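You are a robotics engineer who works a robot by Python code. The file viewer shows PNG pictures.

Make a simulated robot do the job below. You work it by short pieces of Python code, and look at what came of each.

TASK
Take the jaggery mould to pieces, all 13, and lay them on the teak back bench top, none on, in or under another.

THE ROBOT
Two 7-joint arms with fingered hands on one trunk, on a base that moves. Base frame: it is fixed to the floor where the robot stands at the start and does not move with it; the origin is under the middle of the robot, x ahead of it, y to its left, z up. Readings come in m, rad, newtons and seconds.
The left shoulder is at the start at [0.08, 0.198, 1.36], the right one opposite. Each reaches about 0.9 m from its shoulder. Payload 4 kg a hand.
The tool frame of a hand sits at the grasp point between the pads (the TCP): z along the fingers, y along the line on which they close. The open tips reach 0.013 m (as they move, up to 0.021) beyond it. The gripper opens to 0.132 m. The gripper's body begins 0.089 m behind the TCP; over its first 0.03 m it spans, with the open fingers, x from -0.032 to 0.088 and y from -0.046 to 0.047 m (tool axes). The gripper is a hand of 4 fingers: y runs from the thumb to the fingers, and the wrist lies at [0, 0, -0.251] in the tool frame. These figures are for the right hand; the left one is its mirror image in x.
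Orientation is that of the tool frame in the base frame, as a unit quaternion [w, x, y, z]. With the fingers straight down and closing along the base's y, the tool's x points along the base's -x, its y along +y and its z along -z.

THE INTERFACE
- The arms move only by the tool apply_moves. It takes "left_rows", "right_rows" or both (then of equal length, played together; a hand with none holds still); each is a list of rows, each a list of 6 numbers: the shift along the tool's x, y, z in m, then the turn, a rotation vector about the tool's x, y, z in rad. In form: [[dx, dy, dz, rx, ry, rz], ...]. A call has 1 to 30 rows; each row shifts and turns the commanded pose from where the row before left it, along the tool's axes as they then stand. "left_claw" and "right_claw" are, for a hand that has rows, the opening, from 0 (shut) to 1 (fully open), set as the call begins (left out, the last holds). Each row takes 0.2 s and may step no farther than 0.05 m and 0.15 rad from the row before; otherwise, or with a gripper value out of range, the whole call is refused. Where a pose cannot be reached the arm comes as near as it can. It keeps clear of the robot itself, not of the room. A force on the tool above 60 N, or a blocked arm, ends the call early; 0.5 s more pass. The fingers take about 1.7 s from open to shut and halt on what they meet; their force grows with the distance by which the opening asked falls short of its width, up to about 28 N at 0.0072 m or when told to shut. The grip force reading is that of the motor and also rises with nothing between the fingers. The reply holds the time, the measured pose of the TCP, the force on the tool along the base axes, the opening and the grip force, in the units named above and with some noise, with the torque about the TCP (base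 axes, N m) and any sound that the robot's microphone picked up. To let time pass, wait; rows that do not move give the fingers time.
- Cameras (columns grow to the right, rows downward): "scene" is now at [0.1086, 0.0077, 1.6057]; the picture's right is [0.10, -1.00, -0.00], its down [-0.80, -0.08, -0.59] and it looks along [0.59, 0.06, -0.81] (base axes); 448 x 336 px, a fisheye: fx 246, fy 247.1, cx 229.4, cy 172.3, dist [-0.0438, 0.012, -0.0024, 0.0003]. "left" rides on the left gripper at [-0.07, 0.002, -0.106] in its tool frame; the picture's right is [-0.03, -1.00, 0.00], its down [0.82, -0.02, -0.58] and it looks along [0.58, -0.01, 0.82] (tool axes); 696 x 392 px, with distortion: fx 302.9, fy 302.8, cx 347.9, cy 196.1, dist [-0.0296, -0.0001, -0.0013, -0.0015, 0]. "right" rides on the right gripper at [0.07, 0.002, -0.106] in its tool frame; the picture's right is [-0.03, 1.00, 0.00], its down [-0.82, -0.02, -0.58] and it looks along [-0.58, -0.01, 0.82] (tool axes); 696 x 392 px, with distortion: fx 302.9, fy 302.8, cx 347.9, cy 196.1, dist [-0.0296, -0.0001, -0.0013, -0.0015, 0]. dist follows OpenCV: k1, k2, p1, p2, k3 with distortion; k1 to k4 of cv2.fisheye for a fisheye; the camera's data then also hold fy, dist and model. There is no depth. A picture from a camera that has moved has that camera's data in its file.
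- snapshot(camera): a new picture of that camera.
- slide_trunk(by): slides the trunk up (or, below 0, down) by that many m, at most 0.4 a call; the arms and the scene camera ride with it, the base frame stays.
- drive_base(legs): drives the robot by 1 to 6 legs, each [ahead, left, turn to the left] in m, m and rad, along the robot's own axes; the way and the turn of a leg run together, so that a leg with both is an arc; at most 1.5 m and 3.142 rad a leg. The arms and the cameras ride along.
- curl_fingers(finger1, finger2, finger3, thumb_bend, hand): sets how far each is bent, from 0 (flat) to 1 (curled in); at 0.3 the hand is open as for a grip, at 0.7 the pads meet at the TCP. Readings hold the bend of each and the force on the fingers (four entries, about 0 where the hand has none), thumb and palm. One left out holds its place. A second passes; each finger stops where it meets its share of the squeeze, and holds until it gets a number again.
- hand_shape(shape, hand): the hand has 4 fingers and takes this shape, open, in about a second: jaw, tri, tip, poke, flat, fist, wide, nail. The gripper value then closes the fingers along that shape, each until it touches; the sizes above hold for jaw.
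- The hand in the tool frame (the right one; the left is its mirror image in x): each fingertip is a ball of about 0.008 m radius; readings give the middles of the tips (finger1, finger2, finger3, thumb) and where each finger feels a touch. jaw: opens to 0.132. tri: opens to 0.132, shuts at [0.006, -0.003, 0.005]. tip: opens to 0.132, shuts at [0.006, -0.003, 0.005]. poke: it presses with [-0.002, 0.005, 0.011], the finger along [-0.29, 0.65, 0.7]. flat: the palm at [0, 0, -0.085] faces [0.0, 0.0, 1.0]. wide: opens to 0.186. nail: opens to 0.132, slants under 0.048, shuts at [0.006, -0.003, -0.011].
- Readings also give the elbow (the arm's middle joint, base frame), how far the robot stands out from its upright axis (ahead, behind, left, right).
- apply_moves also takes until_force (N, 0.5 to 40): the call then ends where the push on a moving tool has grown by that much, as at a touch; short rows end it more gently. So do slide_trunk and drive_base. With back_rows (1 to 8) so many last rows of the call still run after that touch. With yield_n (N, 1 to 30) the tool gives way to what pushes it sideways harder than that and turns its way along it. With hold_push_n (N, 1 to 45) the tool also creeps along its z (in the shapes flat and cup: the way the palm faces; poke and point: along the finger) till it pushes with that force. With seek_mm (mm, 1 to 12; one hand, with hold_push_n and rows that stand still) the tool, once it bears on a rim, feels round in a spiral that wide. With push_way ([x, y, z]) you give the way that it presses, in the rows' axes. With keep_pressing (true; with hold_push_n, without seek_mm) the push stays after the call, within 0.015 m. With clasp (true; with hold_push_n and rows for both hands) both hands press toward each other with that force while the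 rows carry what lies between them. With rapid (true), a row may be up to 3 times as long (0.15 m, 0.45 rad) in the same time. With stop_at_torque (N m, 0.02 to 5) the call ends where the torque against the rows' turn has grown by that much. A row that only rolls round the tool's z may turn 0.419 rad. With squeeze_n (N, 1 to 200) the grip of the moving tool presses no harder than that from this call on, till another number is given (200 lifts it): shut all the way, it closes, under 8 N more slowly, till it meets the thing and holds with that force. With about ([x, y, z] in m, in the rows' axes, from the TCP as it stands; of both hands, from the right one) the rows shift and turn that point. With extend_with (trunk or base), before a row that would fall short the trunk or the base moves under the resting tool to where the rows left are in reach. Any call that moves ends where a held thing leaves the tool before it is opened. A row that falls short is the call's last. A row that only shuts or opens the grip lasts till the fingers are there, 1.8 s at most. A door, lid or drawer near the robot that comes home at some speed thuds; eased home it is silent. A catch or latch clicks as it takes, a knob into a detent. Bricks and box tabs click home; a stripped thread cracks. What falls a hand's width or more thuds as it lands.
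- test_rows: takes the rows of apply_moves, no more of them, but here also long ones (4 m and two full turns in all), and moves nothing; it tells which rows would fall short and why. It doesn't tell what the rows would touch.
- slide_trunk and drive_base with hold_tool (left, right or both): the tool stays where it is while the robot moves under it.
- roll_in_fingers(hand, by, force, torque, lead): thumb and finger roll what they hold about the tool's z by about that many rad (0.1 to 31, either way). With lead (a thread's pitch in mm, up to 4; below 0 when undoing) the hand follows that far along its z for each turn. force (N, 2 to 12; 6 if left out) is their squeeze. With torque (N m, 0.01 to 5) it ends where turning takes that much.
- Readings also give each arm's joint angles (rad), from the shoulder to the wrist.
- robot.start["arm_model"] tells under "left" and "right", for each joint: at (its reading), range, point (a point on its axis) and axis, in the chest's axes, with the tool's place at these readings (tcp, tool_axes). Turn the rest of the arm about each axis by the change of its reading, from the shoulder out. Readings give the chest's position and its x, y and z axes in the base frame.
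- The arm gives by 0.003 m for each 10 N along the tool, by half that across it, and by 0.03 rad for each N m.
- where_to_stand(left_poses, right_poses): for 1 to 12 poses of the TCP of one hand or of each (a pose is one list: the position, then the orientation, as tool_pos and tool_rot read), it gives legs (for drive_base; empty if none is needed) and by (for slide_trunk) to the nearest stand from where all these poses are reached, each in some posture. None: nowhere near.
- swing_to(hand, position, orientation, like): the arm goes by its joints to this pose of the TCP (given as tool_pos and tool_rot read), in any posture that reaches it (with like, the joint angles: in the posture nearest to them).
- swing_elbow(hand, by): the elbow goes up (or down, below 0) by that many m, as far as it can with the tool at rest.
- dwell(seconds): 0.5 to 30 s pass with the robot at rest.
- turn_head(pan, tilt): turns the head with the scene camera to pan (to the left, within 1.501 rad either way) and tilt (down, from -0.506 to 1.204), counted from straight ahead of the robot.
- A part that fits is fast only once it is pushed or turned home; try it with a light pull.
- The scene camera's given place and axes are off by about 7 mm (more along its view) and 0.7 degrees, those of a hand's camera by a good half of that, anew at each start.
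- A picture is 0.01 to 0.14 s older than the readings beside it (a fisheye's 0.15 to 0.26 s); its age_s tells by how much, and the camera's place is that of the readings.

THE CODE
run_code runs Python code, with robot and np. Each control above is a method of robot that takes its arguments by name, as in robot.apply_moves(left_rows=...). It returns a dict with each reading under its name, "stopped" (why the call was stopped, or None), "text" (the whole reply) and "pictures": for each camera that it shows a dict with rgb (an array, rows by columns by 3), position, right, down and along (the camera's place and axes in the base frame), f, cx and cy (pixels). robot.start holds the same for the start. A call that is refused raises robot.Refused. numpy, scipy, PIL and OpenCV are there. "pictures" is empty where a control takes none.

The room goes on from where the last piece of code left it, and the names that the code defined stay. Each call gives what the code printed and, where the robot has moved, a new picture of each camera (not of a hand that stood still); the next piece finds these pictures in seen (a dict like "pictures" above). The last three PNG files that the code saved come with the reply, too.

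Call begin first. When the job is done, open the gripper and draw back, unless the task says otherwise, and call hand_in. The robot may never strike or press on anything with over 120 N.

Request:
begin()

```text
The code runs in /workdir/runs/start0.
t: 0.0
left_tool_pos: [0.3058, 0.0879, 1.0215]
left_tool_rot: [0.001, 0.001, 1.0, 0.0]
left_contact_force: [-0.9, 0.2, -0.1]
left_wrist_torque: [0.01, 0.01, -0.02]
left_finger_gap: 0.1317
left_finger_force: 0.0
left_shape: jaw
left_bend: [0.3, 0.3, 0.3, 0.3]
left_finger forces: [0.1, 0.0, 0.0, 0.0, 0.1, 0.0]
left_fingertips: [[-0.0181, 0.0745, 0.0048], [0.0183, 0.0743, 0.0053], [0.0183, -0.0741, 0.0046], [-0.0174, -0.0741, 0.0052]]
left_joint angles: [-0.452, -1.134, 1.66, 1.532, 1.855, 2.852, -2.405]
left_elbow: [0.0485, 0.2126, 1.1623]
right_tool_pos: [0.3493, -0.1692, 1.0202]
right_tool_rot: [0.001, 0.0, 1.0, 0.0]
right_contact_force: [0.4, -0.6, 0.6]
right_wrist_torque: [0.03, -0.03, 0.01]
right_finger_gap: 0.132
right_finger_force: 0.1
right_shape: jaw
right_bend: [0.3, 0.3, 0.3, 0.3]
right_finger forces: [0.0, 0.1, 0.1, 0.1, 0.1, 0.1]
right_fingertips: [[0.0181, 0.0743, 0.0054], [-0.0177, 0.0738, 0.0051], [-0.0171, -0.0735, 0.005], [0.0176, -0.0748, 0.0051]]
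right_joint angles: [-0.101, -1.037, 1.66, 1.44, 1.847, 2.861, 0.379]
right_elbow: [0.0621, -0.1976, 1.1605]
trunk travel left (down, up): [-0.77, 0.07]
robot x, y, heading: [0.0009, -0.0012, 0.002]
stands out: [0.406, 0.275, 0.339, 0.275]
chest position: [0.0003, -0.0008, 1.3609]
chest axes: [[1.0, 0.0, -0.0006], [0.0, 1.0, 0.0001], [0.0006, -0.0001, 1.0]]
head pan, tilt: [0.099, 0.941]
at 0 s; pictures: scene, right, left
```

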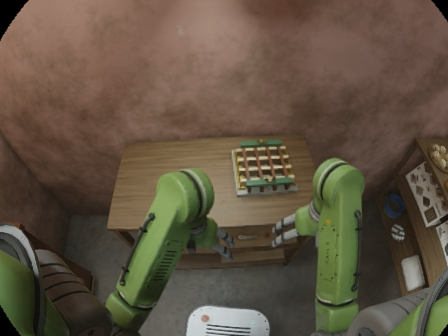

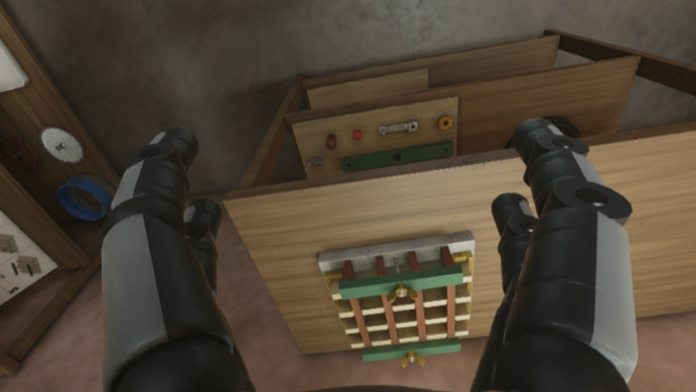

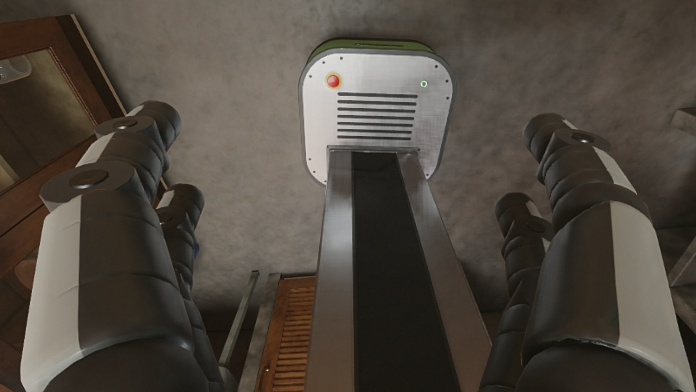

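```python
import cv2, os, json
from PIL import Image
print(robot.start.keys())
print(robot.start['arm_model'])
for k,p in robot.start['pictures'].items():
    print(k, {a:b for a,b in p.items() if a!='rgb'})
def crop(p, x0,y0,x1,y1, s, name):
    im = p['rgb'] if isinstance(p,dict) else p
    im = np.asarray(im)[y0:y1,x0:x1]
    im = cv2.resize(im,None,fx=s,fy=s,interpolation=cv2.INTER_CUBIC)
    Image.fromarray(im).save(name)
P=robot.start['pictures']
crop(P['scene'],200,120,330,220,8,'a.png')
crop(P['right'],290,220,510,385,5,'b.png')
crop(P['right'],280,60,500,200,5,'c.png')
print(os.listdir('.'))
```

```text
dict_keys(['stopped', 'text', 't', 'left_tool_pos', 'left_tool_rot', 'left_contact_force', 'left_wrist_torque', 'left_finger_gap', 'left_finger_force', 'left_shape', 'left_bend', 'left_finger forces', 'left_fingertips', 'left_joint angles', 'left_elbow', 'right_tool_pos', 'right_tool_rot', 'right_contact_force', 'right_wrist_torque', 'right_finger_gap', 'right_finger_force', 'right_shape', 'right_bend', 'right_finger forces', 'right_fingertips', 'right_joint angles', 'right_elbow', 'trunk travel left (down, up)', 'robot x, y, heading', 'stands out', 'chest position', 'chest axes', 'head pan, tilt', 'pictures', 'arm_model'])
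{'left': {'at': [-0.45274, -1.13394, 1.65998, 1.53222, 1.85494, 2.85152, -2.40471], 'range': [[-1.8675, 1.8675], [-1.15192, 2.16421], [-0.45379, 1.65806], [0.03491, 2.56563], [-2.86234, 2.86234], [-2.86234, 2.86234], [-3.00197, 3.00197]], 'point': [[0.0791, 0.1976, 0.1002], [0.0792, 0.1976, 0.0002], [-0.0576, 0.2642, -0.071], [0.0463, 0.2136, -0.198], [0.1391, 0.1685, -0.1841], [0.3039, 0.0884, -0.0868], [0.3039, 0.0884, -0.1568]], 'axis': [[-0.0006, 0.0001, 1.0], [-0.4374, -0.8993, -0.0002], [-0.4374, -0.8993, -0.0002], [-0.4374, -0.8993, -0.0002], [-0.7942, 0.3864, -0.4689], [-0.6417, 0.5819, 0.4997], [-0.0007, 0.0001, 1.0]], 'slides': [False, False, False, False, False, False, False], 'tcp': [0.304, 0.0883, -0.3381], 'tool_axes': [[-1.0, 0.0, -0.0007], [0.0, 1.0, 0.0], [0.0007, -0.0001, -1.0]]}, 'right': {'at': [-0.10158, -1.03585, 1.65998, 1.44042, 1.84726, 2.8599, 0.37804], 'range': [[-1.8675, 1.8675], [-1.15192, 2.16421], [-0.45379, 1.65806], [0.03491, 2.56563], [-2.86234, 2.86234], [-2.86234, 2.86234], [-3.00197, 3.00197]], 'point': [[0.0791, -0.1974, 0.1002], [0.0792, -0.1974, 0.0002], [-0.0645, -0.2121, -0.0855], [0.0623, -0.1992, -0.2006], [0.1648, -0.1887, -0.186], [0.3465, -0.1702, -0.0876], [0.3468, -0.1701, -0.1576]], 'axis': [[0.0006, -0.0001, -1.0], [0.1015, -0.9948, 0.0001], [0.1015, -0.9948, 0.0001], [0.1015, -0.9948, 0.0001], [0.8758, 0.0894, 0.4744], [0.8072, 0.3199, -0.4961], [0.0048, 0.0006, -1.0]], 'slides': [False, False, False, False, False, False, False], 'tcp': [0.3477, -0.17, -0.339], 'tool_axes': [[-1.0, 0.0001, -0.0048], [0.0001, 1.0, 0.0006], [0.0048, 0.0006, -1.0]]}}
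scene {'position': array([0.1086, 0.0077, 1.6057]), 'right': array([ 9.910e-02, -9.951e-01, -1.000e-04]), 'down': array([-0.8044, -0.08  , -0.5887]), 'along': array([ 0.5858,  0.0584, -0.8083]), 'f': 246.0, 'cx': 229.4, 'cy': 172.3, 'fy': 247.1, 'dist': array([-0.0438,  0.012 , -0.0024,  0.0003]), 'model': 'fisheye', 'age_s': 0.213}
right {'position': array([ 0.2797, -0.1692,  1.1253]), 'right': array([2.490e-02, 9.997e-01, 7.000e-04]), 'down': array([ 0.8147, -0.0207,  0.5796]), 'along': array([ 0.5794, -0.0138, -0.8149]), 'f': 302.9, 'cx': 347.9, 'cy': 196.1, 'fy': 302.8, 'dist': array([-0.0296, -0.0001, -0.0013, -0.0015,  0.    ]), 'model': 'radial', 'age_s': 0.027}
left {'position': array([0.3767, 0.0919, 1.1287]), 'right': array([ 0.0261, -0.9997,  0.0012]), 'down': array([-0.8157, -0.0205,  0.5782]), 'along': array([-0.578 , -0.0161, -0.8159]), 'f': 302.9, 'cx': 347.9, 'cy': 196.1, 'fy': 302.8, 'dist': array([-0.0296, -0.0001, -0.0013, -0.0015,  0.    ]), 'model': 'radial', 'age_s': 0.02}
['now.json', '.link', '.new', 'a.png', '.mark', 'c.png', '.shown', 'printed.txt', 'pics', 'b.png']
at 0 s; pictures: a.png, b.png, c.png
```

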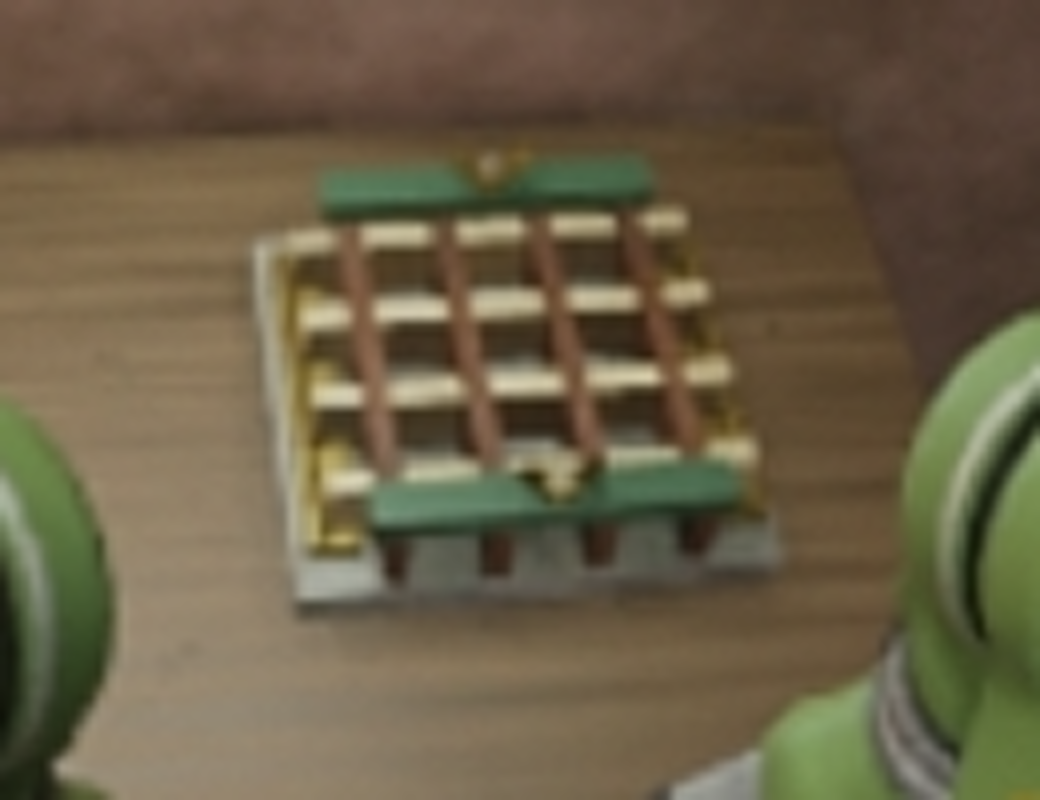

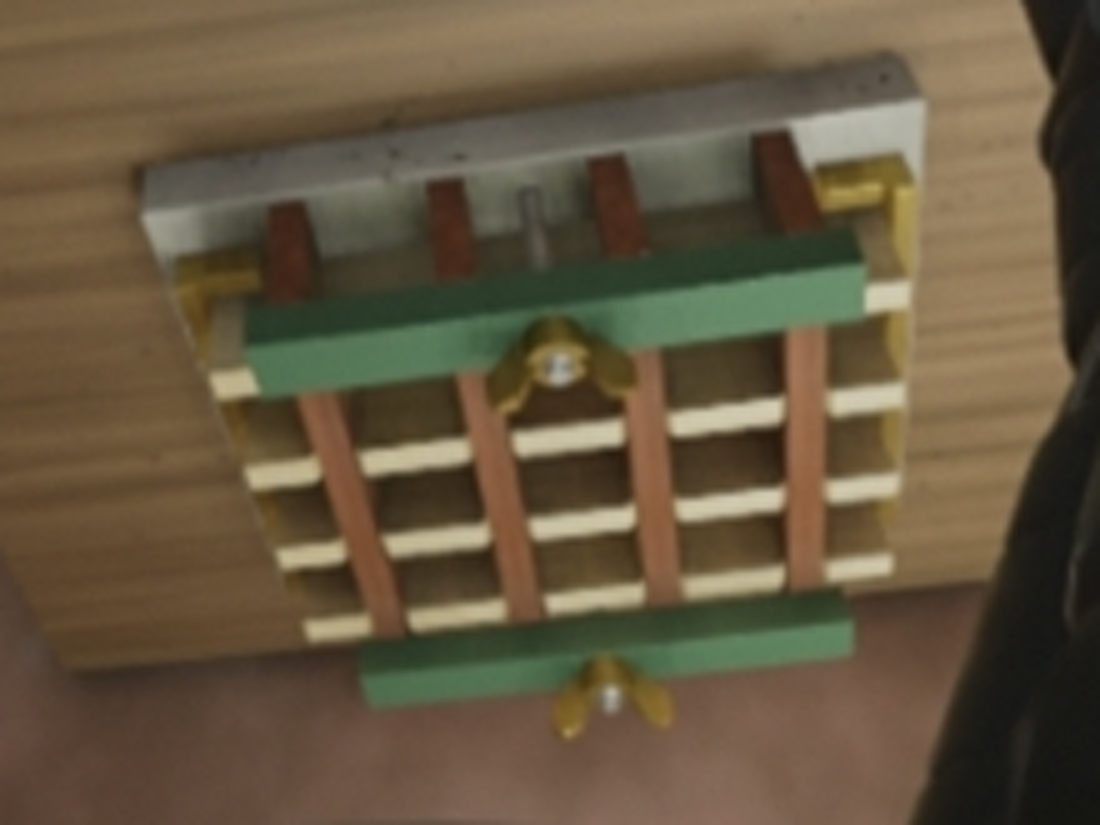

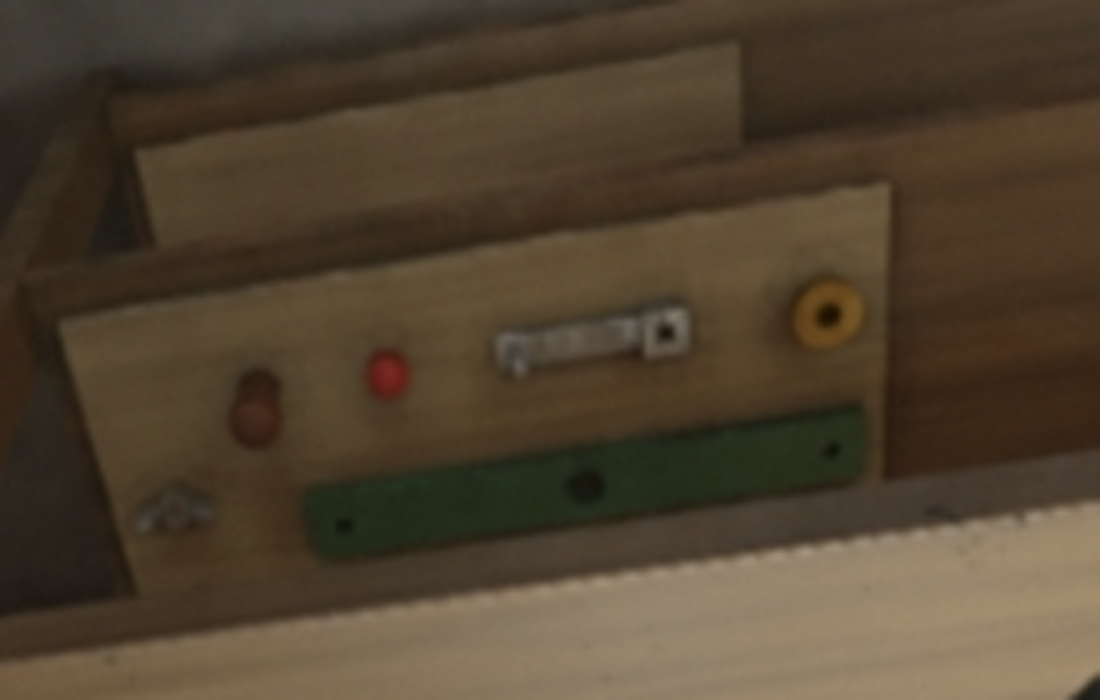

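```python
ims=[]
looks={}
for pan,tilt in [(1.5,0.5),(0.75,0.5),(0,0.5),(-0.75,0.5),(-1.5,0.5),(0,0.9)]:
    r=robot.turn_head(pan=pan,tilt=tilt)
    s=robot.snapshot(camera='scene')
    p=s['pictures']['scene']
    looks[(pan,tilt)]=p
    ims.append(cv2.resize(p['rgb'],None,fx=2,fy=2,interpolation=cv2.INTER_CUBIC))
Image.fromarray(np.hstack(ims[0:2])).save('a.png')
Image.fromarray(np.hstack(ims[3:5])).save('b.png')
Image.fromarray(np.hstack([ims[2],ims[5]])).save('c.png')
print(r['text'])
```

```text
t: 9.9
left_tool_pos: [0.3055, 0.0878, 1.0214]
left_tool_rot: [0.0, 0.001, 1.0, 0.0]
left_contact_force: [0.0, -0.8, -0.8]
left_wrist_torque: [0.02, 0.0, 0.05]
left_finger_gap: 0.1317
left_finger_force: 0.1
left_shape: jaw
left_bend: [0.3, 0.3, 0.3, 0.3]
left_finger forces: [0.0, 0.0, 0.0, 0.0, 0.1, 0.0]
left_fingertips: [[-0.0181, 0.0745, 0.0048], [0.0183, 0.0743, 0.0053], [0.0183, -0.0741, 0.0046], [-0.0174, -0.0741, 0.0052]]
left_joint angles: [-0.454, -1.134, 1.66, 1.532, 1.855, 2.852, -2.403]
left_elbow: [0.0485, 0.2126, 1.1623]
right_tool_pos: [0.3491, -0.1693, 1.02]
right_tool_rot: [0.001, 0.0, 1.0, 0.0]
right_contact_force: [-0.6, -0.8, 1.0]
right_wrist_torque: [-0.05, 0.0, 0.02]
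right_finger_gap: 0.132
right_finger_force: 0.1
right_shape: jaw
right_bend: [0.3, 0.3, 0.3, 0.3]
right_finger forces: [0.0, 0.0, 0.1, 0.0, 0.0, 0.0]
right_fingertips: [[0.0181, 0.0743, 0.0054], [-0.0177, 0.0738, 0.0051], [-0.0171, -0.0735, 0.005], [0.0176, -0.0748, 0.0051]]
right_joint angles: [-0.101, -1.037, 1.66, 1.442, 1.848, 2.861, 0.377]
right_elbow: [0.0621, -0.1976, 1.1605]
trunk travel left (down, up): [-0.77, 0.07]
robot x, y, heading: [0.0009, -0.0012, 0.002]
stands out: [0.405, 0.275, 0.339, 0.275]
chest position: [0.0003, -0.0008, 1.3609]
chest axes: [[1.0, 0.0, -0.0006], [0.0, 1.0, 0.0001], [0.0006, -0.0001, 1.0]]
head pan, tilt: [0.0, 0.899]
at 10 s; pictures: scene, a.png, b.png, c.png
```

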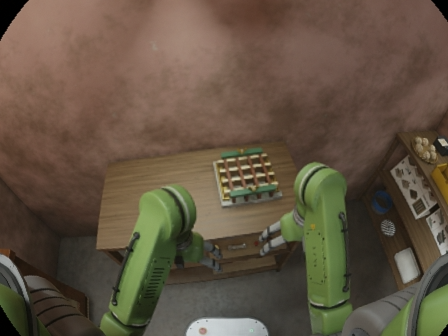

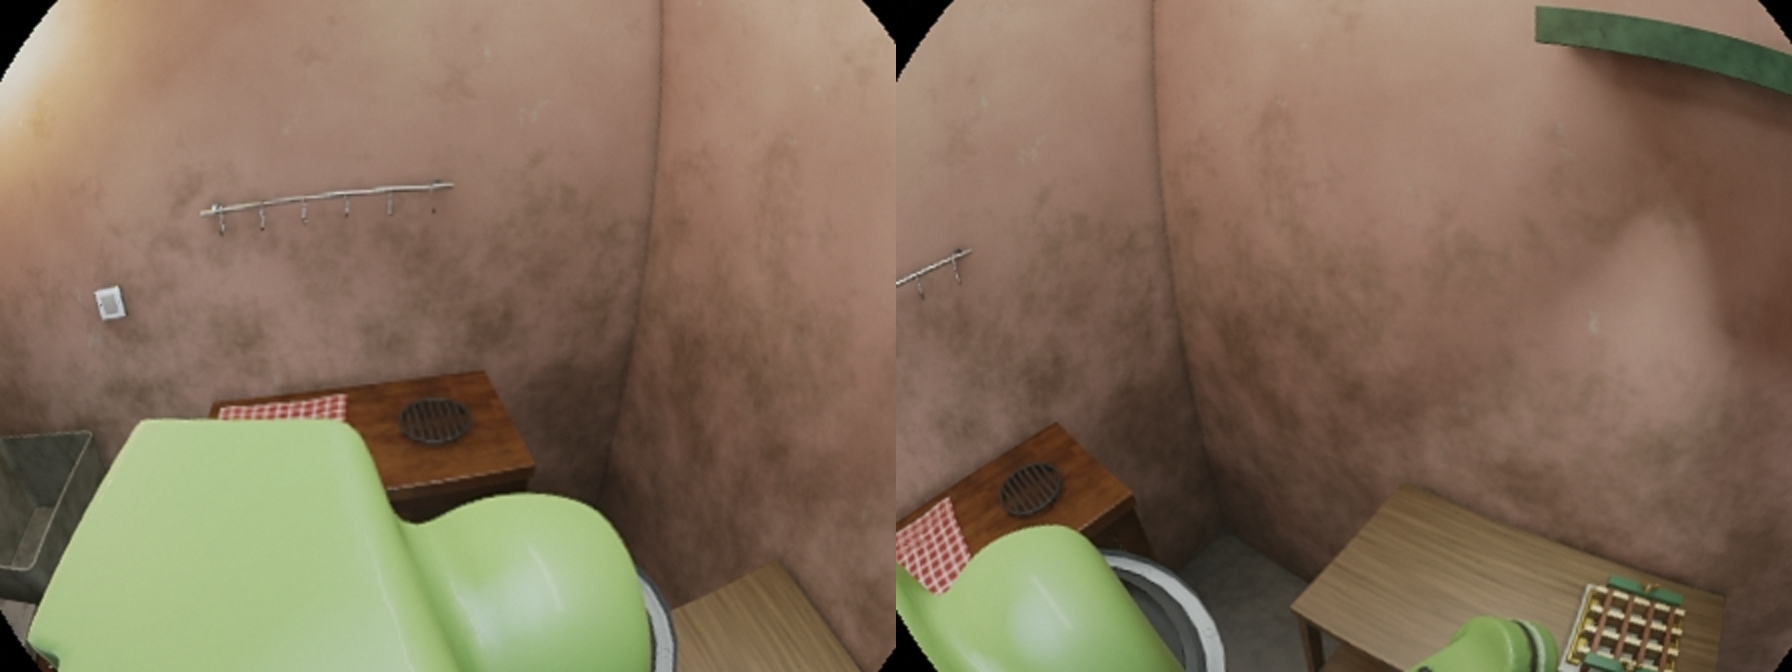

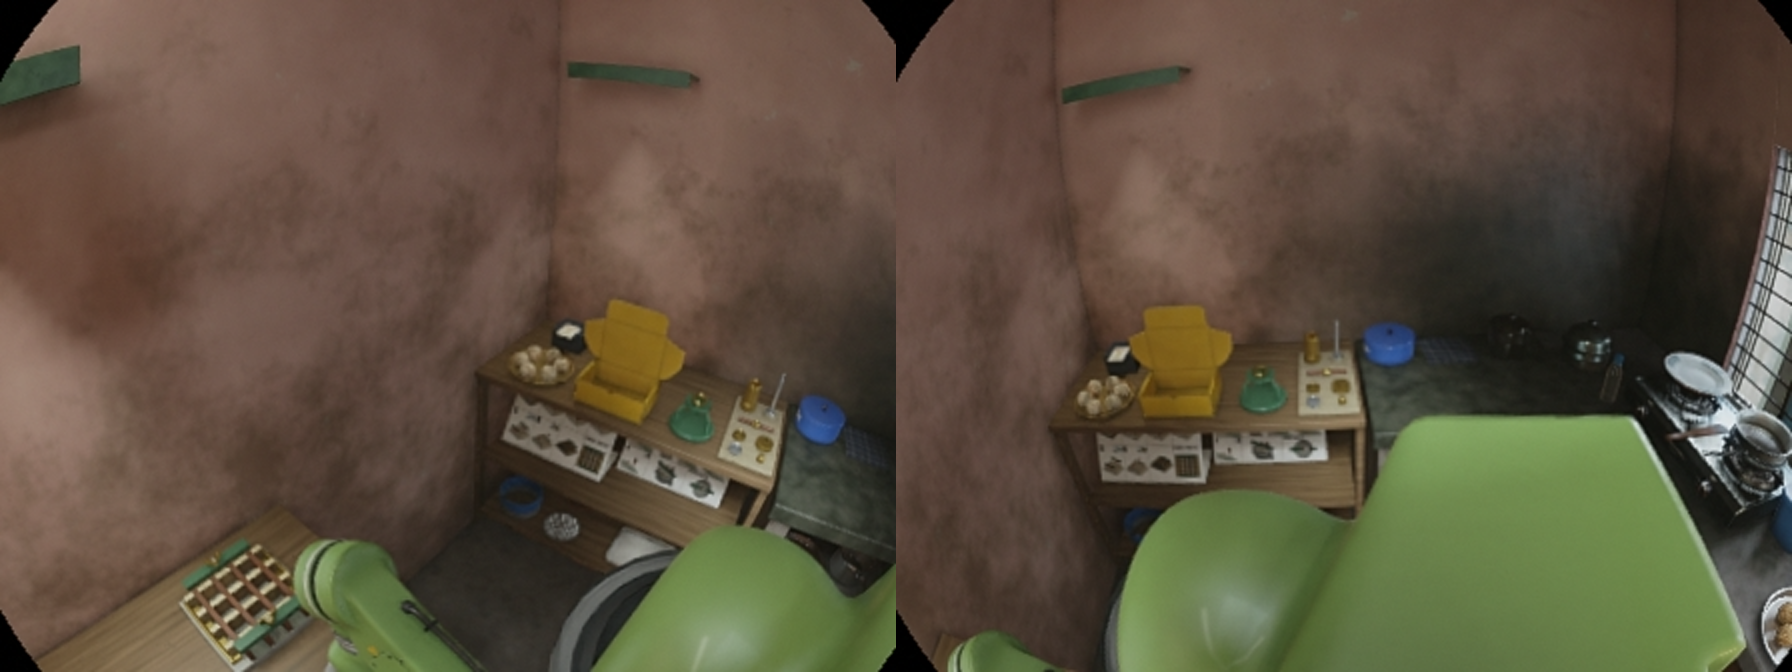

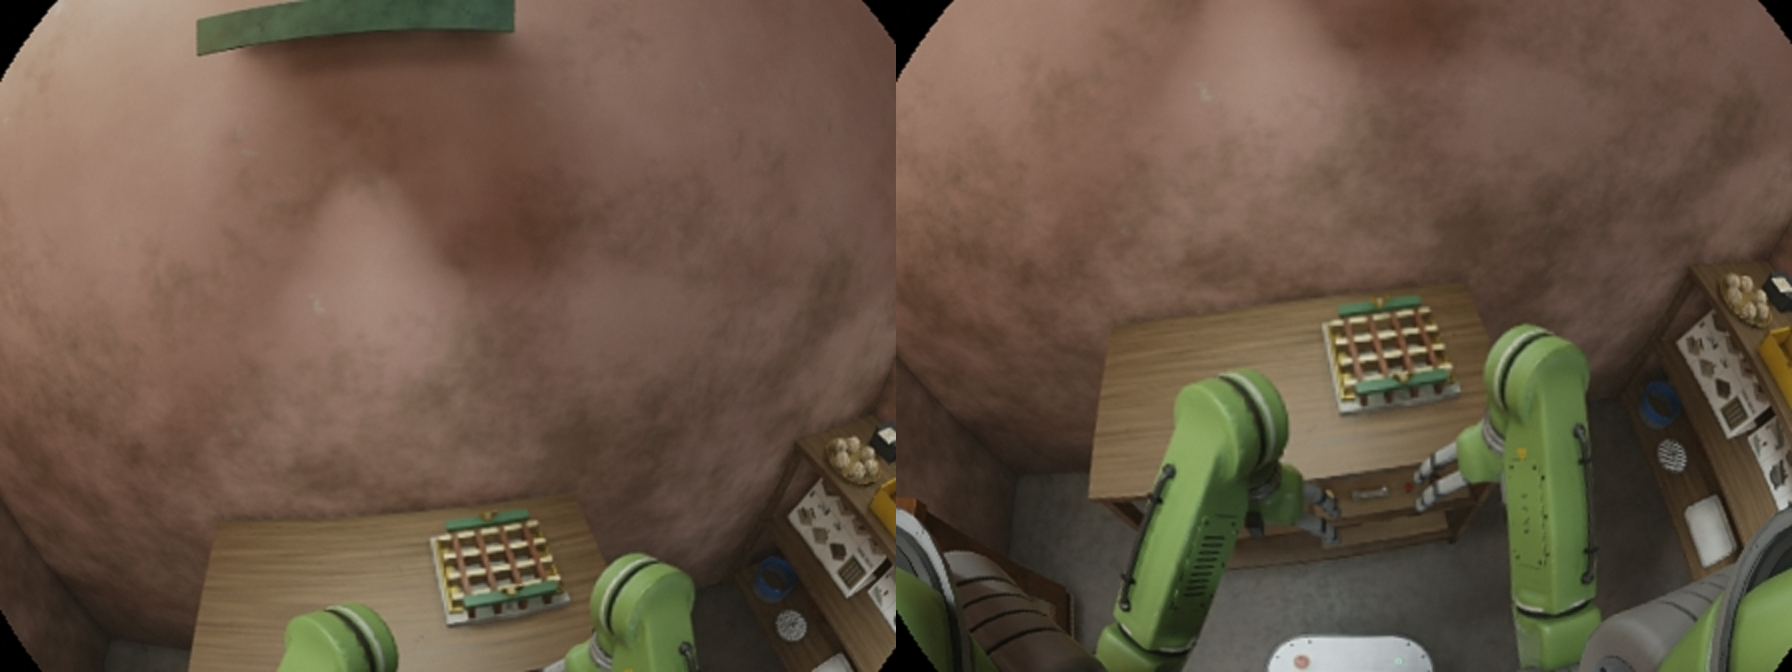

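```python
from scipy.spatial.transform import Rotation as Rot
np.set_printoptions(precision=4,suppress=True,linewidth=160)
def Kof(p): return np.array([[p['f'],0,p['cx']],[0,p.get('fy',p['f']),p['cy']],[0,0,1.]])
def Rcam(p): return np.stack([p['right'],p['down'],p['along']],1)
def ray(p,uv):
    uv=np.array(uv,float).reshape(1,1,2)
    if p.get('model')=='fisheye':
        n=cv2.fisheye.undistortPoints(uv,Kof(p),np.array(p['dist'],float)).ravel()
    else:
        n=cv2.undistortPointsIter(uv,Kof(p),np.array(p['dist'],float),None,None,(3,50,1e-9)).ravel()
    d=Rcam(p)@np.array([n[0],n[1],1.]); return d/np.linalg.norm(d)
def proj(p,X):
    X=np.atleast_2d(np.array(X,float)); c=(X-p['position'])@Rcam(p)
    if p.get('model')=='fisheye':
        uv,_=cv2.fisheye.projectPoints(c.reshape(-1,1,3),np.zeros(3),np.zeros(3),Kof(p),np.array(p['dist'],float))
    else:
        uv,_=cv2.projectPoints(c.reshape(-1,1,3),np.zeros(3),np.zeros(3),Kof(p),np.array(p['dist'],float))
    return uv.reshape(-1,2)
def onz(p,uv,z):
    d=ray(p,uv); o=np.array(p['position']); return o+d*(z-o[2])/d[2]
def tri(obs):
    A=np.zeros((3,3));b=np.zeros(3)
    for p,uv in obs:
        d=ray(p,uv);M=np.eye(3)-np.outer(d,d);A+=M;b+=M@p['position']
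    X=np.linalg.solve(A,b)
    return X,[float(np.round(np.linalg.norm(proj(p,X)[0]-uv),1)) for p,uv in obs]
S,Rr=P['scene'],P['right']
def a2s(x,y): return (200+(x+.5)/8-.5,120+(y+.5)/8-.5)
def b2r(x,y): return (290+(x+.5)/5-.5,220+(y+.5)/5-.5)
for nm,a,b in [('nut near',(560,482),(558,368)),('nut far',(490,165),(610,697)),('base near left top',(297,590),(925,98)),('base near right top',(782,555),(143,215)),('bench far right',(835,122),(65,668))]:
    print(nm,tri([(S,a2s(*a)),(Rr,b2r(*b))]))
```

```text
nut near (array([ 0.6396, -0.0966,  0.8531]), [1.8, 4.9])
nut far (array([ 0.8439, -0.06  ,  0.8479]), [1.5, 3.6])
base near left top (array([0.6172, 0.0273, 0.7719]), [0.9, 2.2])
base near right top (array([ 0.6512, -0.2213,  0.7843]), [1.5, 3.7])
bench far right (array([ 0.9909, -0.2875,  0.7608]), [1.2, 2.7])
at 10 s; pictures: none, as the robot has not moved
```

```python
L=looks[(0,0.9)]
for nm,uv in [('far left',((1115-896)/2,326/2)),('near left',((1089-896)/2,497/2)),('far right',((1467-896)/2,286/2)),('near edge',((1400-896)/2,466/2))]:
    print(nm,onz(L,uv,0.76))
print(onz(Rr,(224,197),0.76), onz(Rr,(690,131),0.76), onz(Rr,(303,353),0.76))
def q2R(q): return Rot.from_quat([q[1],q[2],q[3],q[0]]).as_matrix()
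def R2q(R):
    q=Rot.from_matrix(R).as_quat(); return [float(q[3]),float(q[0]),float(q[1]),float(q[2])]
RD=np.diag([-1.,1,-1])
def Rdown(yaw): return Rot.from_euler('z',yaw).as_matrix()@RD
def pose7(p,R): return [float(v) for v in p]+R2q(R)
w=robot.where_to_stand(right_poses=[pose7([0.64,-0.1,0.85],RD),pose7([0.85,-0.06,0.85],RD),pose7([0.85,-0.06,1.0],RD),pose7([0.64,-0.1,0.78],RD)])
print(w['text'])
```

```text
far left [0.846  0.6018 0.76  ]
near left [0.3963 0.5352 0.76  ]
far right [ 0.973  -0.2809  0.76  ]
near edge [ 0.4954 -0.0853  0.76  ]
[ 0.5365 -0.3597  0.76  ] [0.445  0.2865 0.76  ] [ 0.9955 -0.2933  0.76  ]
legs: [[0.15, 0.0, 0.0], [0.0, 0.0, 1.047]]
by: -0.1
at 10 s; pictures: scene
```

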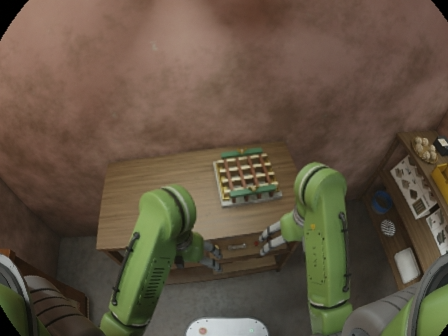

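```python
r=robot.drive_base(legs=[[0,0,0.14],[0.14,-0.10,0]])
print(r['text'])
r=robot.turn_head(pan=0.0,tilt=1.0)
```

```text
t: 12.6
left_tool_pos: [0.4433, 0.0538, 1.0204]
left_tool_rot: [-0.001, -0.073, 0.997, 0.001]
left_contact_force: [0.1, -0.8, -0.3]
left_wrist_torque: [0.01, 0.03, -0.01]
left_finger_gap: 0.1317
left_finger_force: 0.1
left_shape: jaw
left_bend: [0.3, 0.3, 0.3, 0.3]
left_finger forces: [0.0, 0.0, 0.0, 0.1, 0.1, 0.0]
left_fingertips: [[-0.0181, 0.0745, 0.0048], [0.0183, 0.0743, 0.0053], [0.0183, -0.0741, 0.0046], [-0.0174, -0.0741, 0.0052]]
left_joint angles: [-0.454, -1.134, 1.66, 1.532, 1.855, 2.852, -2.405]
left_elbow: [0.1694, 0.1408, 1.161]
right_tool_pos: [0.5217, -0.1959, 1.0203]
right_tool_rot: [0.001, -0.073, 0.997, 0.0]
right_contact_force: [0.0, 0.0, 0.0]
right_wrist_torque: [0.04, 0.03, 0.01]
right_finger_gap: 0.132
right_finger_force: 0.2
right_shape: jaw
right_bend: [0.3, 0.3, 0.3, 0.3]
right_finger forces: [0.1, 0.1, 0.0, 0.0, 0.0, 0.1]
right_fingertips: [[0.0181, 0.0743, 0.0054], [-0.0177, 0.0738, 0.0051], [-0.0171, -0.0735, 0.005], [0.0176, -0.0748, 0.0051]]
right_joint angles: [-0.101, -1.037, 1.66, 1.44, 1.848, 2.861, 0.377]
right_elbow: [0.2413, -0.2648, 1.1581]
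trunk travel left (down, up): [-0.77, 0.07]
robot x, y, heading: [0.1501, -0.0769, 0.14]
stands out: [0.407, 0.275, 0.338, 0.275]
chest position: [0.1541, -0.0782, 1.3612]
chest axes: [[0.9896, 0.1436, -0.0018], [-0.1436, 0.9896, 0.001], [0.002, -0.0007, 1.0]]
head pan, tilt: [0.0, 0.899]
at 14 s; pictures: scene, right, left
```

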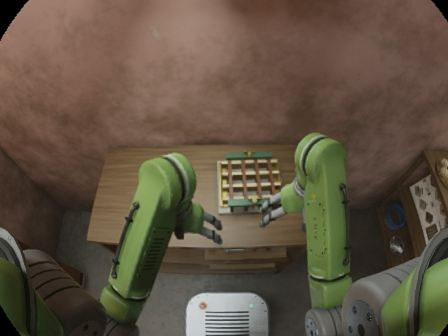

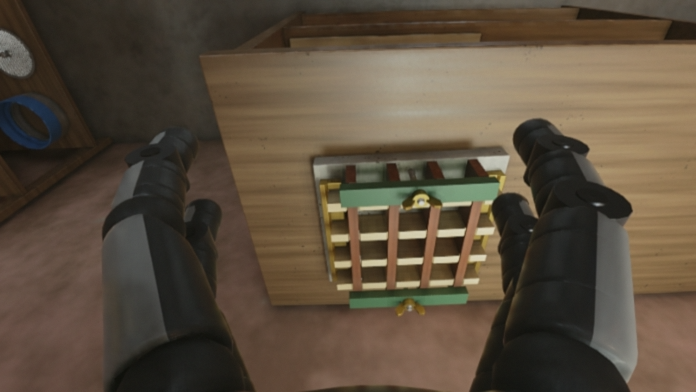

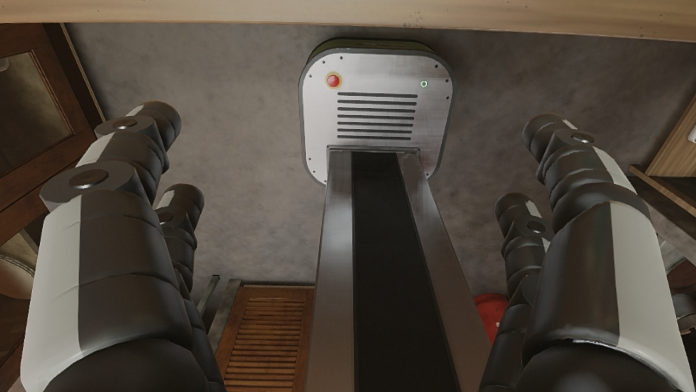

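```python
ST={'r':r}
def keep(r):
    if 'left_tool_pos' in r: ST['r']=r
    return r
def st(): return ST['r']
def pos(h): return np.array(st()[h+'_tool_pos'],float)
def rot(h): return q2R(st()[h+'_tool_rot'])
def yawof(R):
    x=-R[:,0]; return float(np.arctan2(x[1],x[0]))
def brief(h,r=None):
    r=r or st()
    R=q2R(r[h+'_tool_rot'])
    print(f"t={r['t']} {h} pos",np.array(r[h+'_tool_pos']),'yaw %.3f'%yawof(R),'z',R[:,2].round(3),'F',r[h+'_contact_force'],'T',r[h+'_wrist_torque'],'gap',r[h+'_finger_gap'],'gf',r[h+'_finger_force'],'stop:',r['stopped'])
def extra(r):
    keys=set(k for k in robot.start.keys())
    for l in r['text'].split('\n'):
        if l.split(':')[0] not in keys: print('   >>',l)
def mkrows(p0,R0,p1,R1,step=0.03,rstep=0.12,rv=None,n=None):
    p0=np.array(p0,float);p1=np.array(p1,float)
    if rv is None: rv=Rot.from_matrix(R0.T@R1).as_rotvec()
    rv=np.array(rv,float)
    if n is None: n=max(1,int(np.ceil(max(np.linalg.norm(p1-p0)/step,np.linalg.norm(rv)/rstep)-1e-9)))
    rows=[];R=R0.copy();dR=Rot.from_rotvec(rv/n).as_matrix()
    for i in range(n):
        rows.append([float(v) for v in np.r_[R.T@((p1-p0)/n),rv/n]]);R=R@dR
    return rows
def play(h,rows,claw=None,**kw):
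    r=None
    for i in range(0,len(rows),30):
        a={h+'_rows':rows[i:i+30]}
        if claw is not None and i==0: a[h+'_claw']=claw
        r=keep(robot.apply_moves(**a,**kw)); extra(r)
        if r['stopped']: break
    return r
def goto(h,p=None,R=None,step=0.03,rstep=0.12,rv=None,claw=None,quiet=False,**kw):
    p0,R0=pos(h),rot(h)
    p=p0 if p is None else p; R=R0 if R is None else R
    r=play(h,mkrows(p0,R0,p,R,step,rstep,rv),claw,**kw)
    if not quiet: brief(h)
    return r
def shift(h,d,step=0.02,claw=None,quiet=False,**kw):
    p0,R0=pos(h),rot(h)
    r=play(h,mkrows(p0,R0,p0+np.array(d,float),R0,step),claw,**kw)
    if not quiet: brief(h)
    return r
def snap(c):
    r=robot.snapshot(camera=c); return r['pictures'][c]
def joints(h): return np.array(st()[h+'_joint angles'])
TH=0.142
U=np.array([np.cos(TH),np.sin(TH),0]);V=np.array([-np.sin(TH),np.cos(TH),0]);Z=np.array([0,0,1.])
def W(u,v,z): return u*U+v*V+z*Z
def B(p): return np.array([p@U,p@V,p[2]])
print(B(pos('left')),B(pos('right')))
r=goto('left',W(0.52,0.03,1.02),None)
rows=mkrows(pos('left'),rot('left'),pos('left'),None,rv=[0,0,-np.pi],rstep=0.3)
print(robot.test_rows(left_rows=rows)['text'])
r=play('left',rows);brief('left');print(joints('left'))
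```

```text
[ 0.4435 -0.009   1.0199] [ 0.4887 -0.2673  1.0202]
   >> left joints allow a turn about the tool's z of: [0.349, -5.585]
t=14.8 left pos [0.5104 0.1034 1.0215] yaw 0.146 z [ 0.    -0.002 -1.   ] F [-0.6, -0.1, -0.1] T [-0.02, -0.01, 0.02] gap 0.1317 gf 0.1 stop: None
every row is in reach
left fingertips at the last pose, as now bent (base frame): [[0.503, 0.028, 1.017], [0.539, 0.033, 1.017], [0.517, 0.179, 1.017], [0.482, 0.174, 1.017]]
   >> left joints allow a turn about the tool's z of: [3.491, -2.443]
t=17.4 left pos [0.5109 0.1054 1.0208] yaw -2.997 z [-0.     0.002 -1.   ] F [-0.4, 0.1, 0.1] T [0.02, 0.01, -0.01] gap 0.1317 gf 0.0 stop: None
[-0.23  -0.833  1.653  1.243  1.826  2.88   0.487]
at 17 s; pictures: scene, left
```

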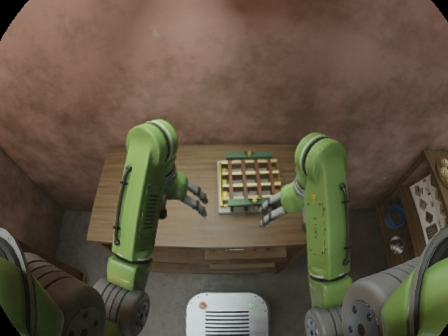

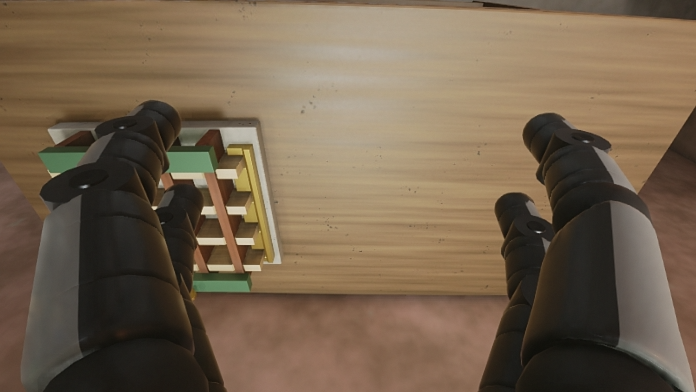

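```python
r=goto('right',W(0.45,-0.52,1.05))
views=[]
def view(h='left'):
    keep(robot.dwell(seconds=0.5))
    p=snap(h); p['tool_pos']=pos(h); p['tool_R']=rot(h); p['hand']=h; views.append(p); return p
RF=Rdown(TH+np.pi)   # left hand: camera on the near side, looking forward
r=goto('left',W(0.55,-0.17,0.98),RF); v0=view(); print(joints('left'))
r=goto('left',W(0.66,-0.17,0.96),RF); v1=view(); print(joints('left'))
def big(p,name,s=2):
    Image.fromarray(cv2.resize(p['rgb'],None,fx=s,fy=s,interpolation=cv2.INTER_CUBIC)).save(name)
big(v0,'a.png');big(v1,'b.png')
```

```text
>> right hand out of reach, approached as far as the arm can: row 2 (row 2: joint 3, 6 at its end (1 is at the shoulder); short by 0.01 m and 0.0 rad)
   >> right joints allow a turn about the tool's z of: [2.793, -3.142]
t=18.2 right pos [ 0.5178 -0.2441  1.0218] yaw 0.146 z [ 0.01   0.007 -1.   ] F [0.1, -0.4, -0.3] T [-0.05, -0.02, -0.02] gap 0.132 gf 0.1 stop: None
   >> left joints allow a turn about the tool's z of: [4.363, -1.92]
t=20.7 left pos [ 0.5684 -0.088   0.9823] yaw -2.991 z [ 0.002  0.002 -1.   ] F [0.1, -0.4, -0.7] T [-0.02, 0.01, 0.02] gap 0.1317 gf 0.0 stop: None
[-0.682 -0.192  1.229  0.941  2.07   2.606  1.189]
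   >> left joints allow a turn about the tool's z of: [4.363, -1.92]
t=22.6 left pos [ 0.6761 -0.0742  0.9601] yaw -3.004 z [-0.002 -0.004 -1.   ] F [-0.7, 0.8, 0.8] T [-0.01, -0.01, -0.03] gap 0.1317 gf 0.1 stop: None
[-0.552  0.283  0.817  0.754  2.271  2.351  1.244]
at 23 s; pictures: scene, right, left, a.png, b.png
```

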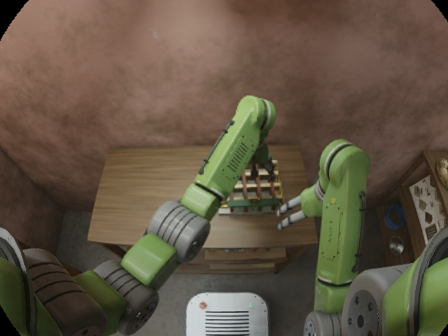

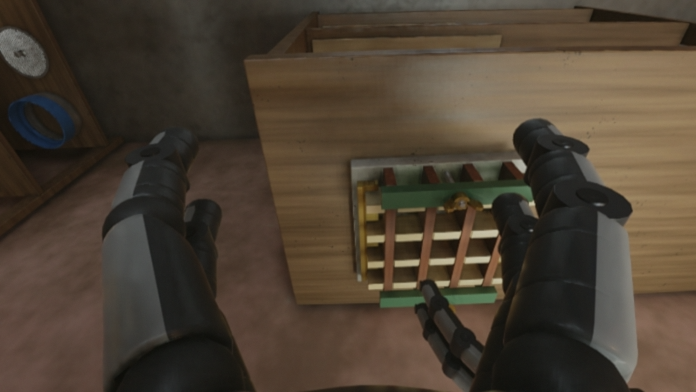

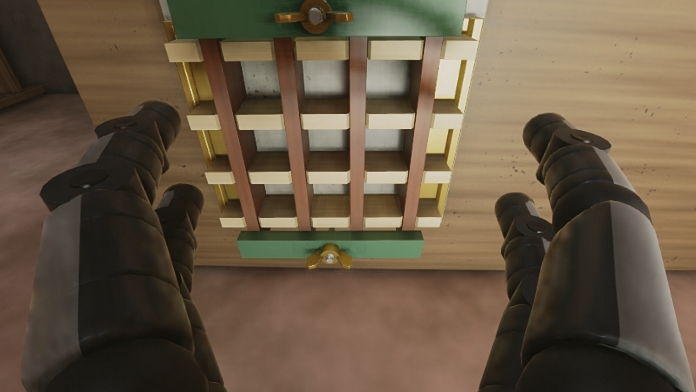

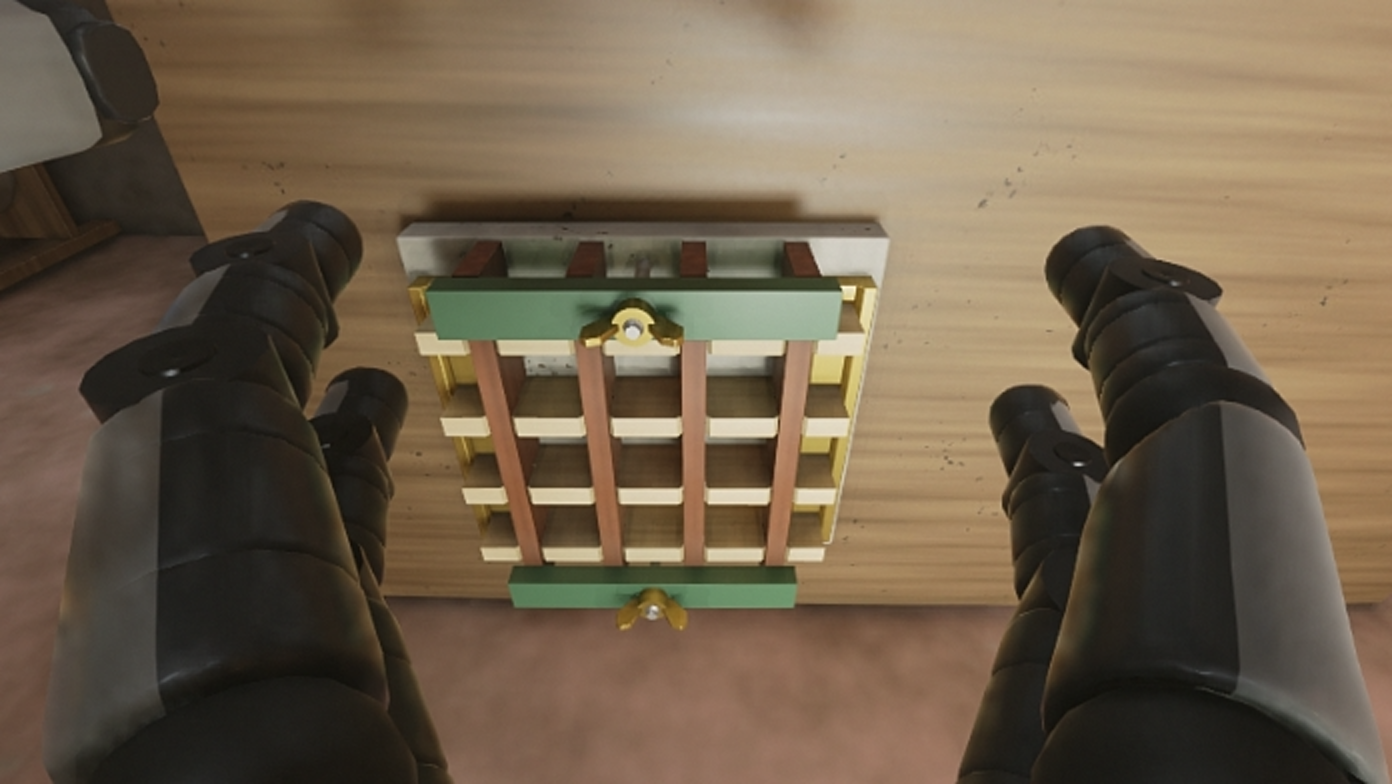

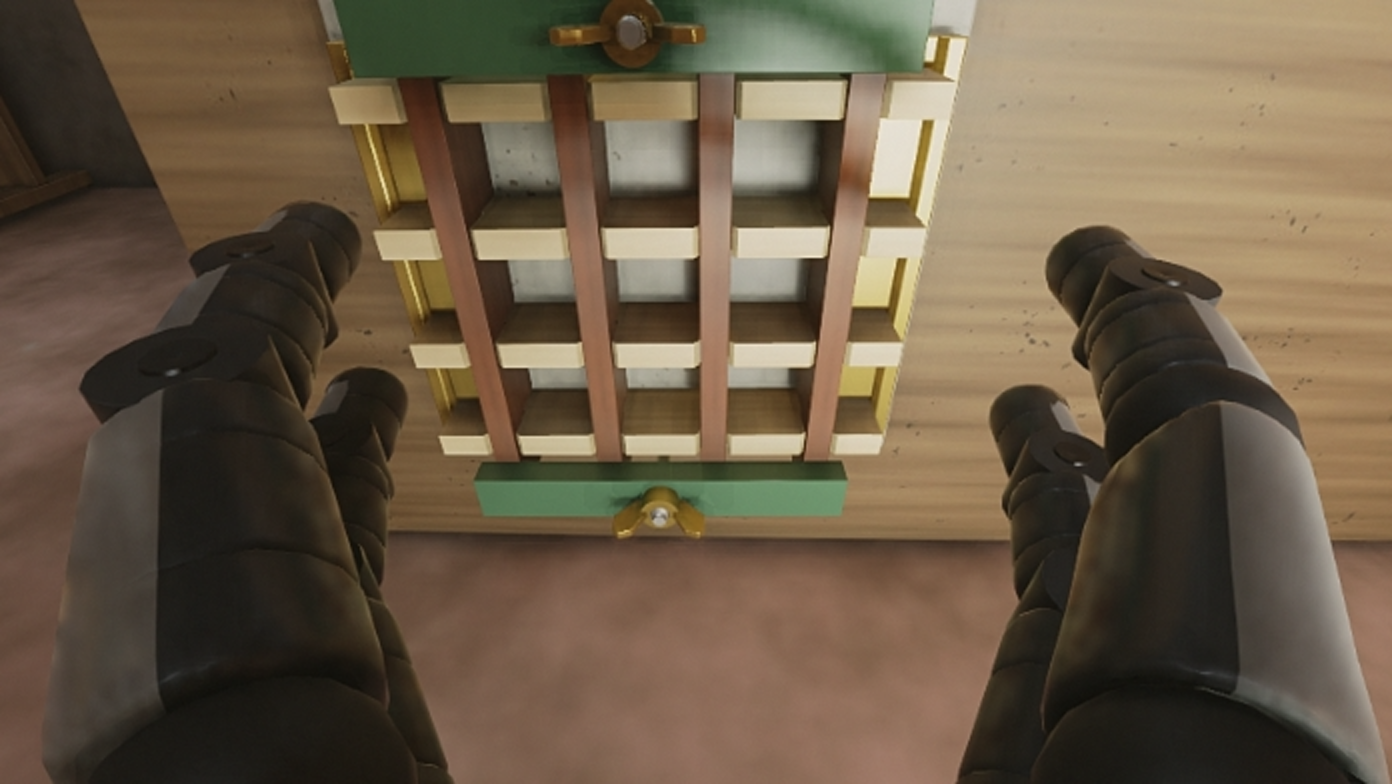

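```python
def reach(h,rows):
    t=robot.test_rows(**{h+'_rows':rows[:30]})['text']
    return t.startswith('every row is in reach'),t
def goto(h,p=None,R=None,step=0.03,rstep=0.12,rv=None,claw=None,quiet=False,test=True,**kw):
    p0,R0=pos(h),rot(h)
    p=p0 if p is None else p; R=R0 if R is None else R
    rows=mkrows(p0,R0,p,R,step,rstep,rv)
    if test:
        ok,t=reach(h,rows)
        if not ok: raise RuntimeError(t)
    r=play(h,rows,claw,**kw)
    if not quiet: brief(h)
    if r['stopped'] and 'until_force' not in kw and 'stop_at_torque' not in kw: raise RuntimeError('stopped: '+str(r['stopped']))
    return r
def extra(r):
    keys=set(k for k in robot.start.keys())
    for l in r['text'].split('\n'):
        if l.split(':')[0] not in keys and 'joints allow' not in l: print('   >>',l)
r=goto('right',W(0.50,-0.45,1.02),Rdown(TH-0.3))
r=goto('right',W(0.44,-0.62,1.02),Rdown(TH-0.7))
h2=lambda x,y:((x+.5)/2-.5,(y+.5)/2-.5)
for nm,a,b in [('stud near',(632,330),(631,32)),('stud far',(653,613),(660,516)),
  ('near bar far-right top',(436,339),(356,77)),('near bar far-left top',(836,339),(925,70)),
  ('far bar far-right top',(512,607),(483,515)),('far bar far-left top',(795,607),(843,515)),
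  ('far bar near-right top',(509,582),(475,479)),('far bar near-left top',(796,583),(846,478)),
  ('cream1 far-right top',(421,354),(339,124)),('cream1 far-left top',(861,355),(948,118)),
  ('cream2 far-right top',(446,435),(381,259)),('cream2 far-left top',(845,436),(921,256)),
  ('cream4 far-right top',(484,560),(444,454)),('cream4 far-left top',(823,561),(879,453)),
  ('speck',(983,205),(0,0))]:
    X,e=tri([(v0,h2(*a)),(v1,h2(*b))]); print(nm,B(X),e)
```

```text
Traceback (most recent call last):
  File "code8", line 20, in <module>
    r=goto('right',W(0.50,-0.45,1.02),Rdown(TH-0.3))
  File "code8", line 11, in goto
    if not ok: raise RuntimeError(t)
               ^^^^^^^^^^^^^^^^^^^^^
RuntimeError: right hand would fall short: row 1, 2, 3, 4, 5 (row 1: the arm would meet the robot's body; short by 0.021 m and 0.052 rad; the last pose is in reach with the trunk moved by 0.05 m; with extend_with the robot looks for a place from which the rows are in reach)
right fingertips at the last pose, as now bent (base frame): [[0.552, -0.299, 1.015], [0.588, -0.305, 1.016], [0.564, -0.451, 1.016], [0.529, -0.445, 1.016]]
at 23 s; pictures: scene
```

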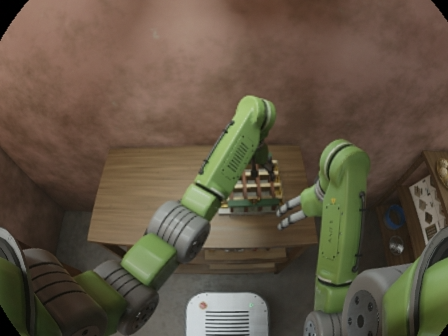

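```python
h2=lambda x,y:((x+.5)/2-.5,(y+.5)/2-.5)
for nm,a,b in [('stud near',(632,330),(631,32)),('stud far',(653,613),(660,516)),
  ('near bar far-right top',(436,339),(356,77)),('near bar far-left top',(836,339),(925,70)),
  ('far bar far-right top',(512,607),(483,515)),('far bar far-left top',(795,607),(843,515)),
  ('far bar near-right top',(509,582),(475,479)),('far bar near-left top',(796,583),(846,478)),
  ('cream1 far-right top',(421,354),(339,124)),('cream1 far-left top',(861,355),(948,118)),
  ('cream2 far-right top',(446,435),(381,259)),('cream2 far-left top',(845,436),(921,256)),
  ('cream4 far-right top',(484,560),(444,454)),('cream4 far-left top',(823,561),(879,453))]:
    X,e=tri([(v0,h2(*a)),(v1,h2(*b))]); print(nm,B(X),e)
print(joints('right'),B(pos('right')))
for t in [(0.56,-0.40,1.02),(0.56,-0.45,0.98),(0.52,-0.45,0.97),(0.55,-0.55,0.98)]:
    print(t,reach('right',mkrows(pos('right'),rot('right'),W(*t),rot('right')))[1].split('\n')[0])
```

```text
stud near [ 0.6063 -0.1908  0.872 ] [1.7, 2.4]
stud far [ 0.7918 -0.1841  0.8783] [0.8, 1.0]
near bar far-right top [ 0.6212 -0.2792  0.8577] [2.1, 2.9]
near bar far-left top [ 0.6145 -0.1028  0.8613] [1.3, 1.9]
far bar far-right top [ 0.8151 -0.2734  0.8592] [1.5, 2.0]
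far bar far-left top [ 0.8012 -0.0982  0.8663] [0.5, 0.7]
far bar near-right top [ 0.7911 -0.2724  0.8587] [1.1, 1.4]
far bar near-left top [ 0.7772 -0.1008  0.8667] [0.5, 0.6]
cream1 far-right top [ 0.6379 -0.2954  0.8446] [1.1, 1.5]
cream1 far-left top [ 0.6302 -0.0865  0.8481] [0.5, 0.6]
cream2 far-right top [ 0.6873 -0.2935  0.8454] [0.9, 1.2]
cream2 far-left top [ 0.6785 -0.0856  0.8499] [0.9, 1.2]
cream4 far-right top [ 0.7878 -0.2909  0.8452] [1.0, 1.2]
cream4 far-left top [ 0.7743 -0.0829  0.8524] [0.4, 0.5]
[ 0.075 -1.086  1.637  1.508  1.895  2.81   0.248] [ 0.4797 -0.3133  1.0237]
(0.56, -0.4, 1.02) right hand would fall short: row 1, 2, 3, 4 (row 1: the arm would meet the robot's body; short by 0.02 m and 0.0 rad; another posture of the arm reaches the last pose; with extend_with the robot looks for a place from which the rows are in reach)
(0.56, -0.45, 0.98) right hand would fall short: row 1, 2, 3, 4, 5, 6 (row 1: the arm would meet the robot's body; short by 0.019 m and 0.0 rad; another posture of the arm reaches the last pose; with extend_with the robot looks for a place from which the rows are in reach)
(0.52, -0.45, 0.97) right hand would fall short: row 1, 2, 3, 4, 5, 6 (row 1: the arm would meet the robot's body; short by 0.018 m and 0.0 rad; another posture of the arm reaches the last pose; with extend_with the robot looks for a place from which the rows are in reach)
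(0.55, -0.55, 0.98) right hand would fall short: row 1, 2, 3, 4, 5, 6, 7, 8, 9 (row 1: the arm would meet the robot's body; short by 0.021 m and 0.0 rad; another posture of the arm reaches the last pose; with extend_with the robot looks for a place from which the rows are in reach)
at 23 s; pictures: scene
```

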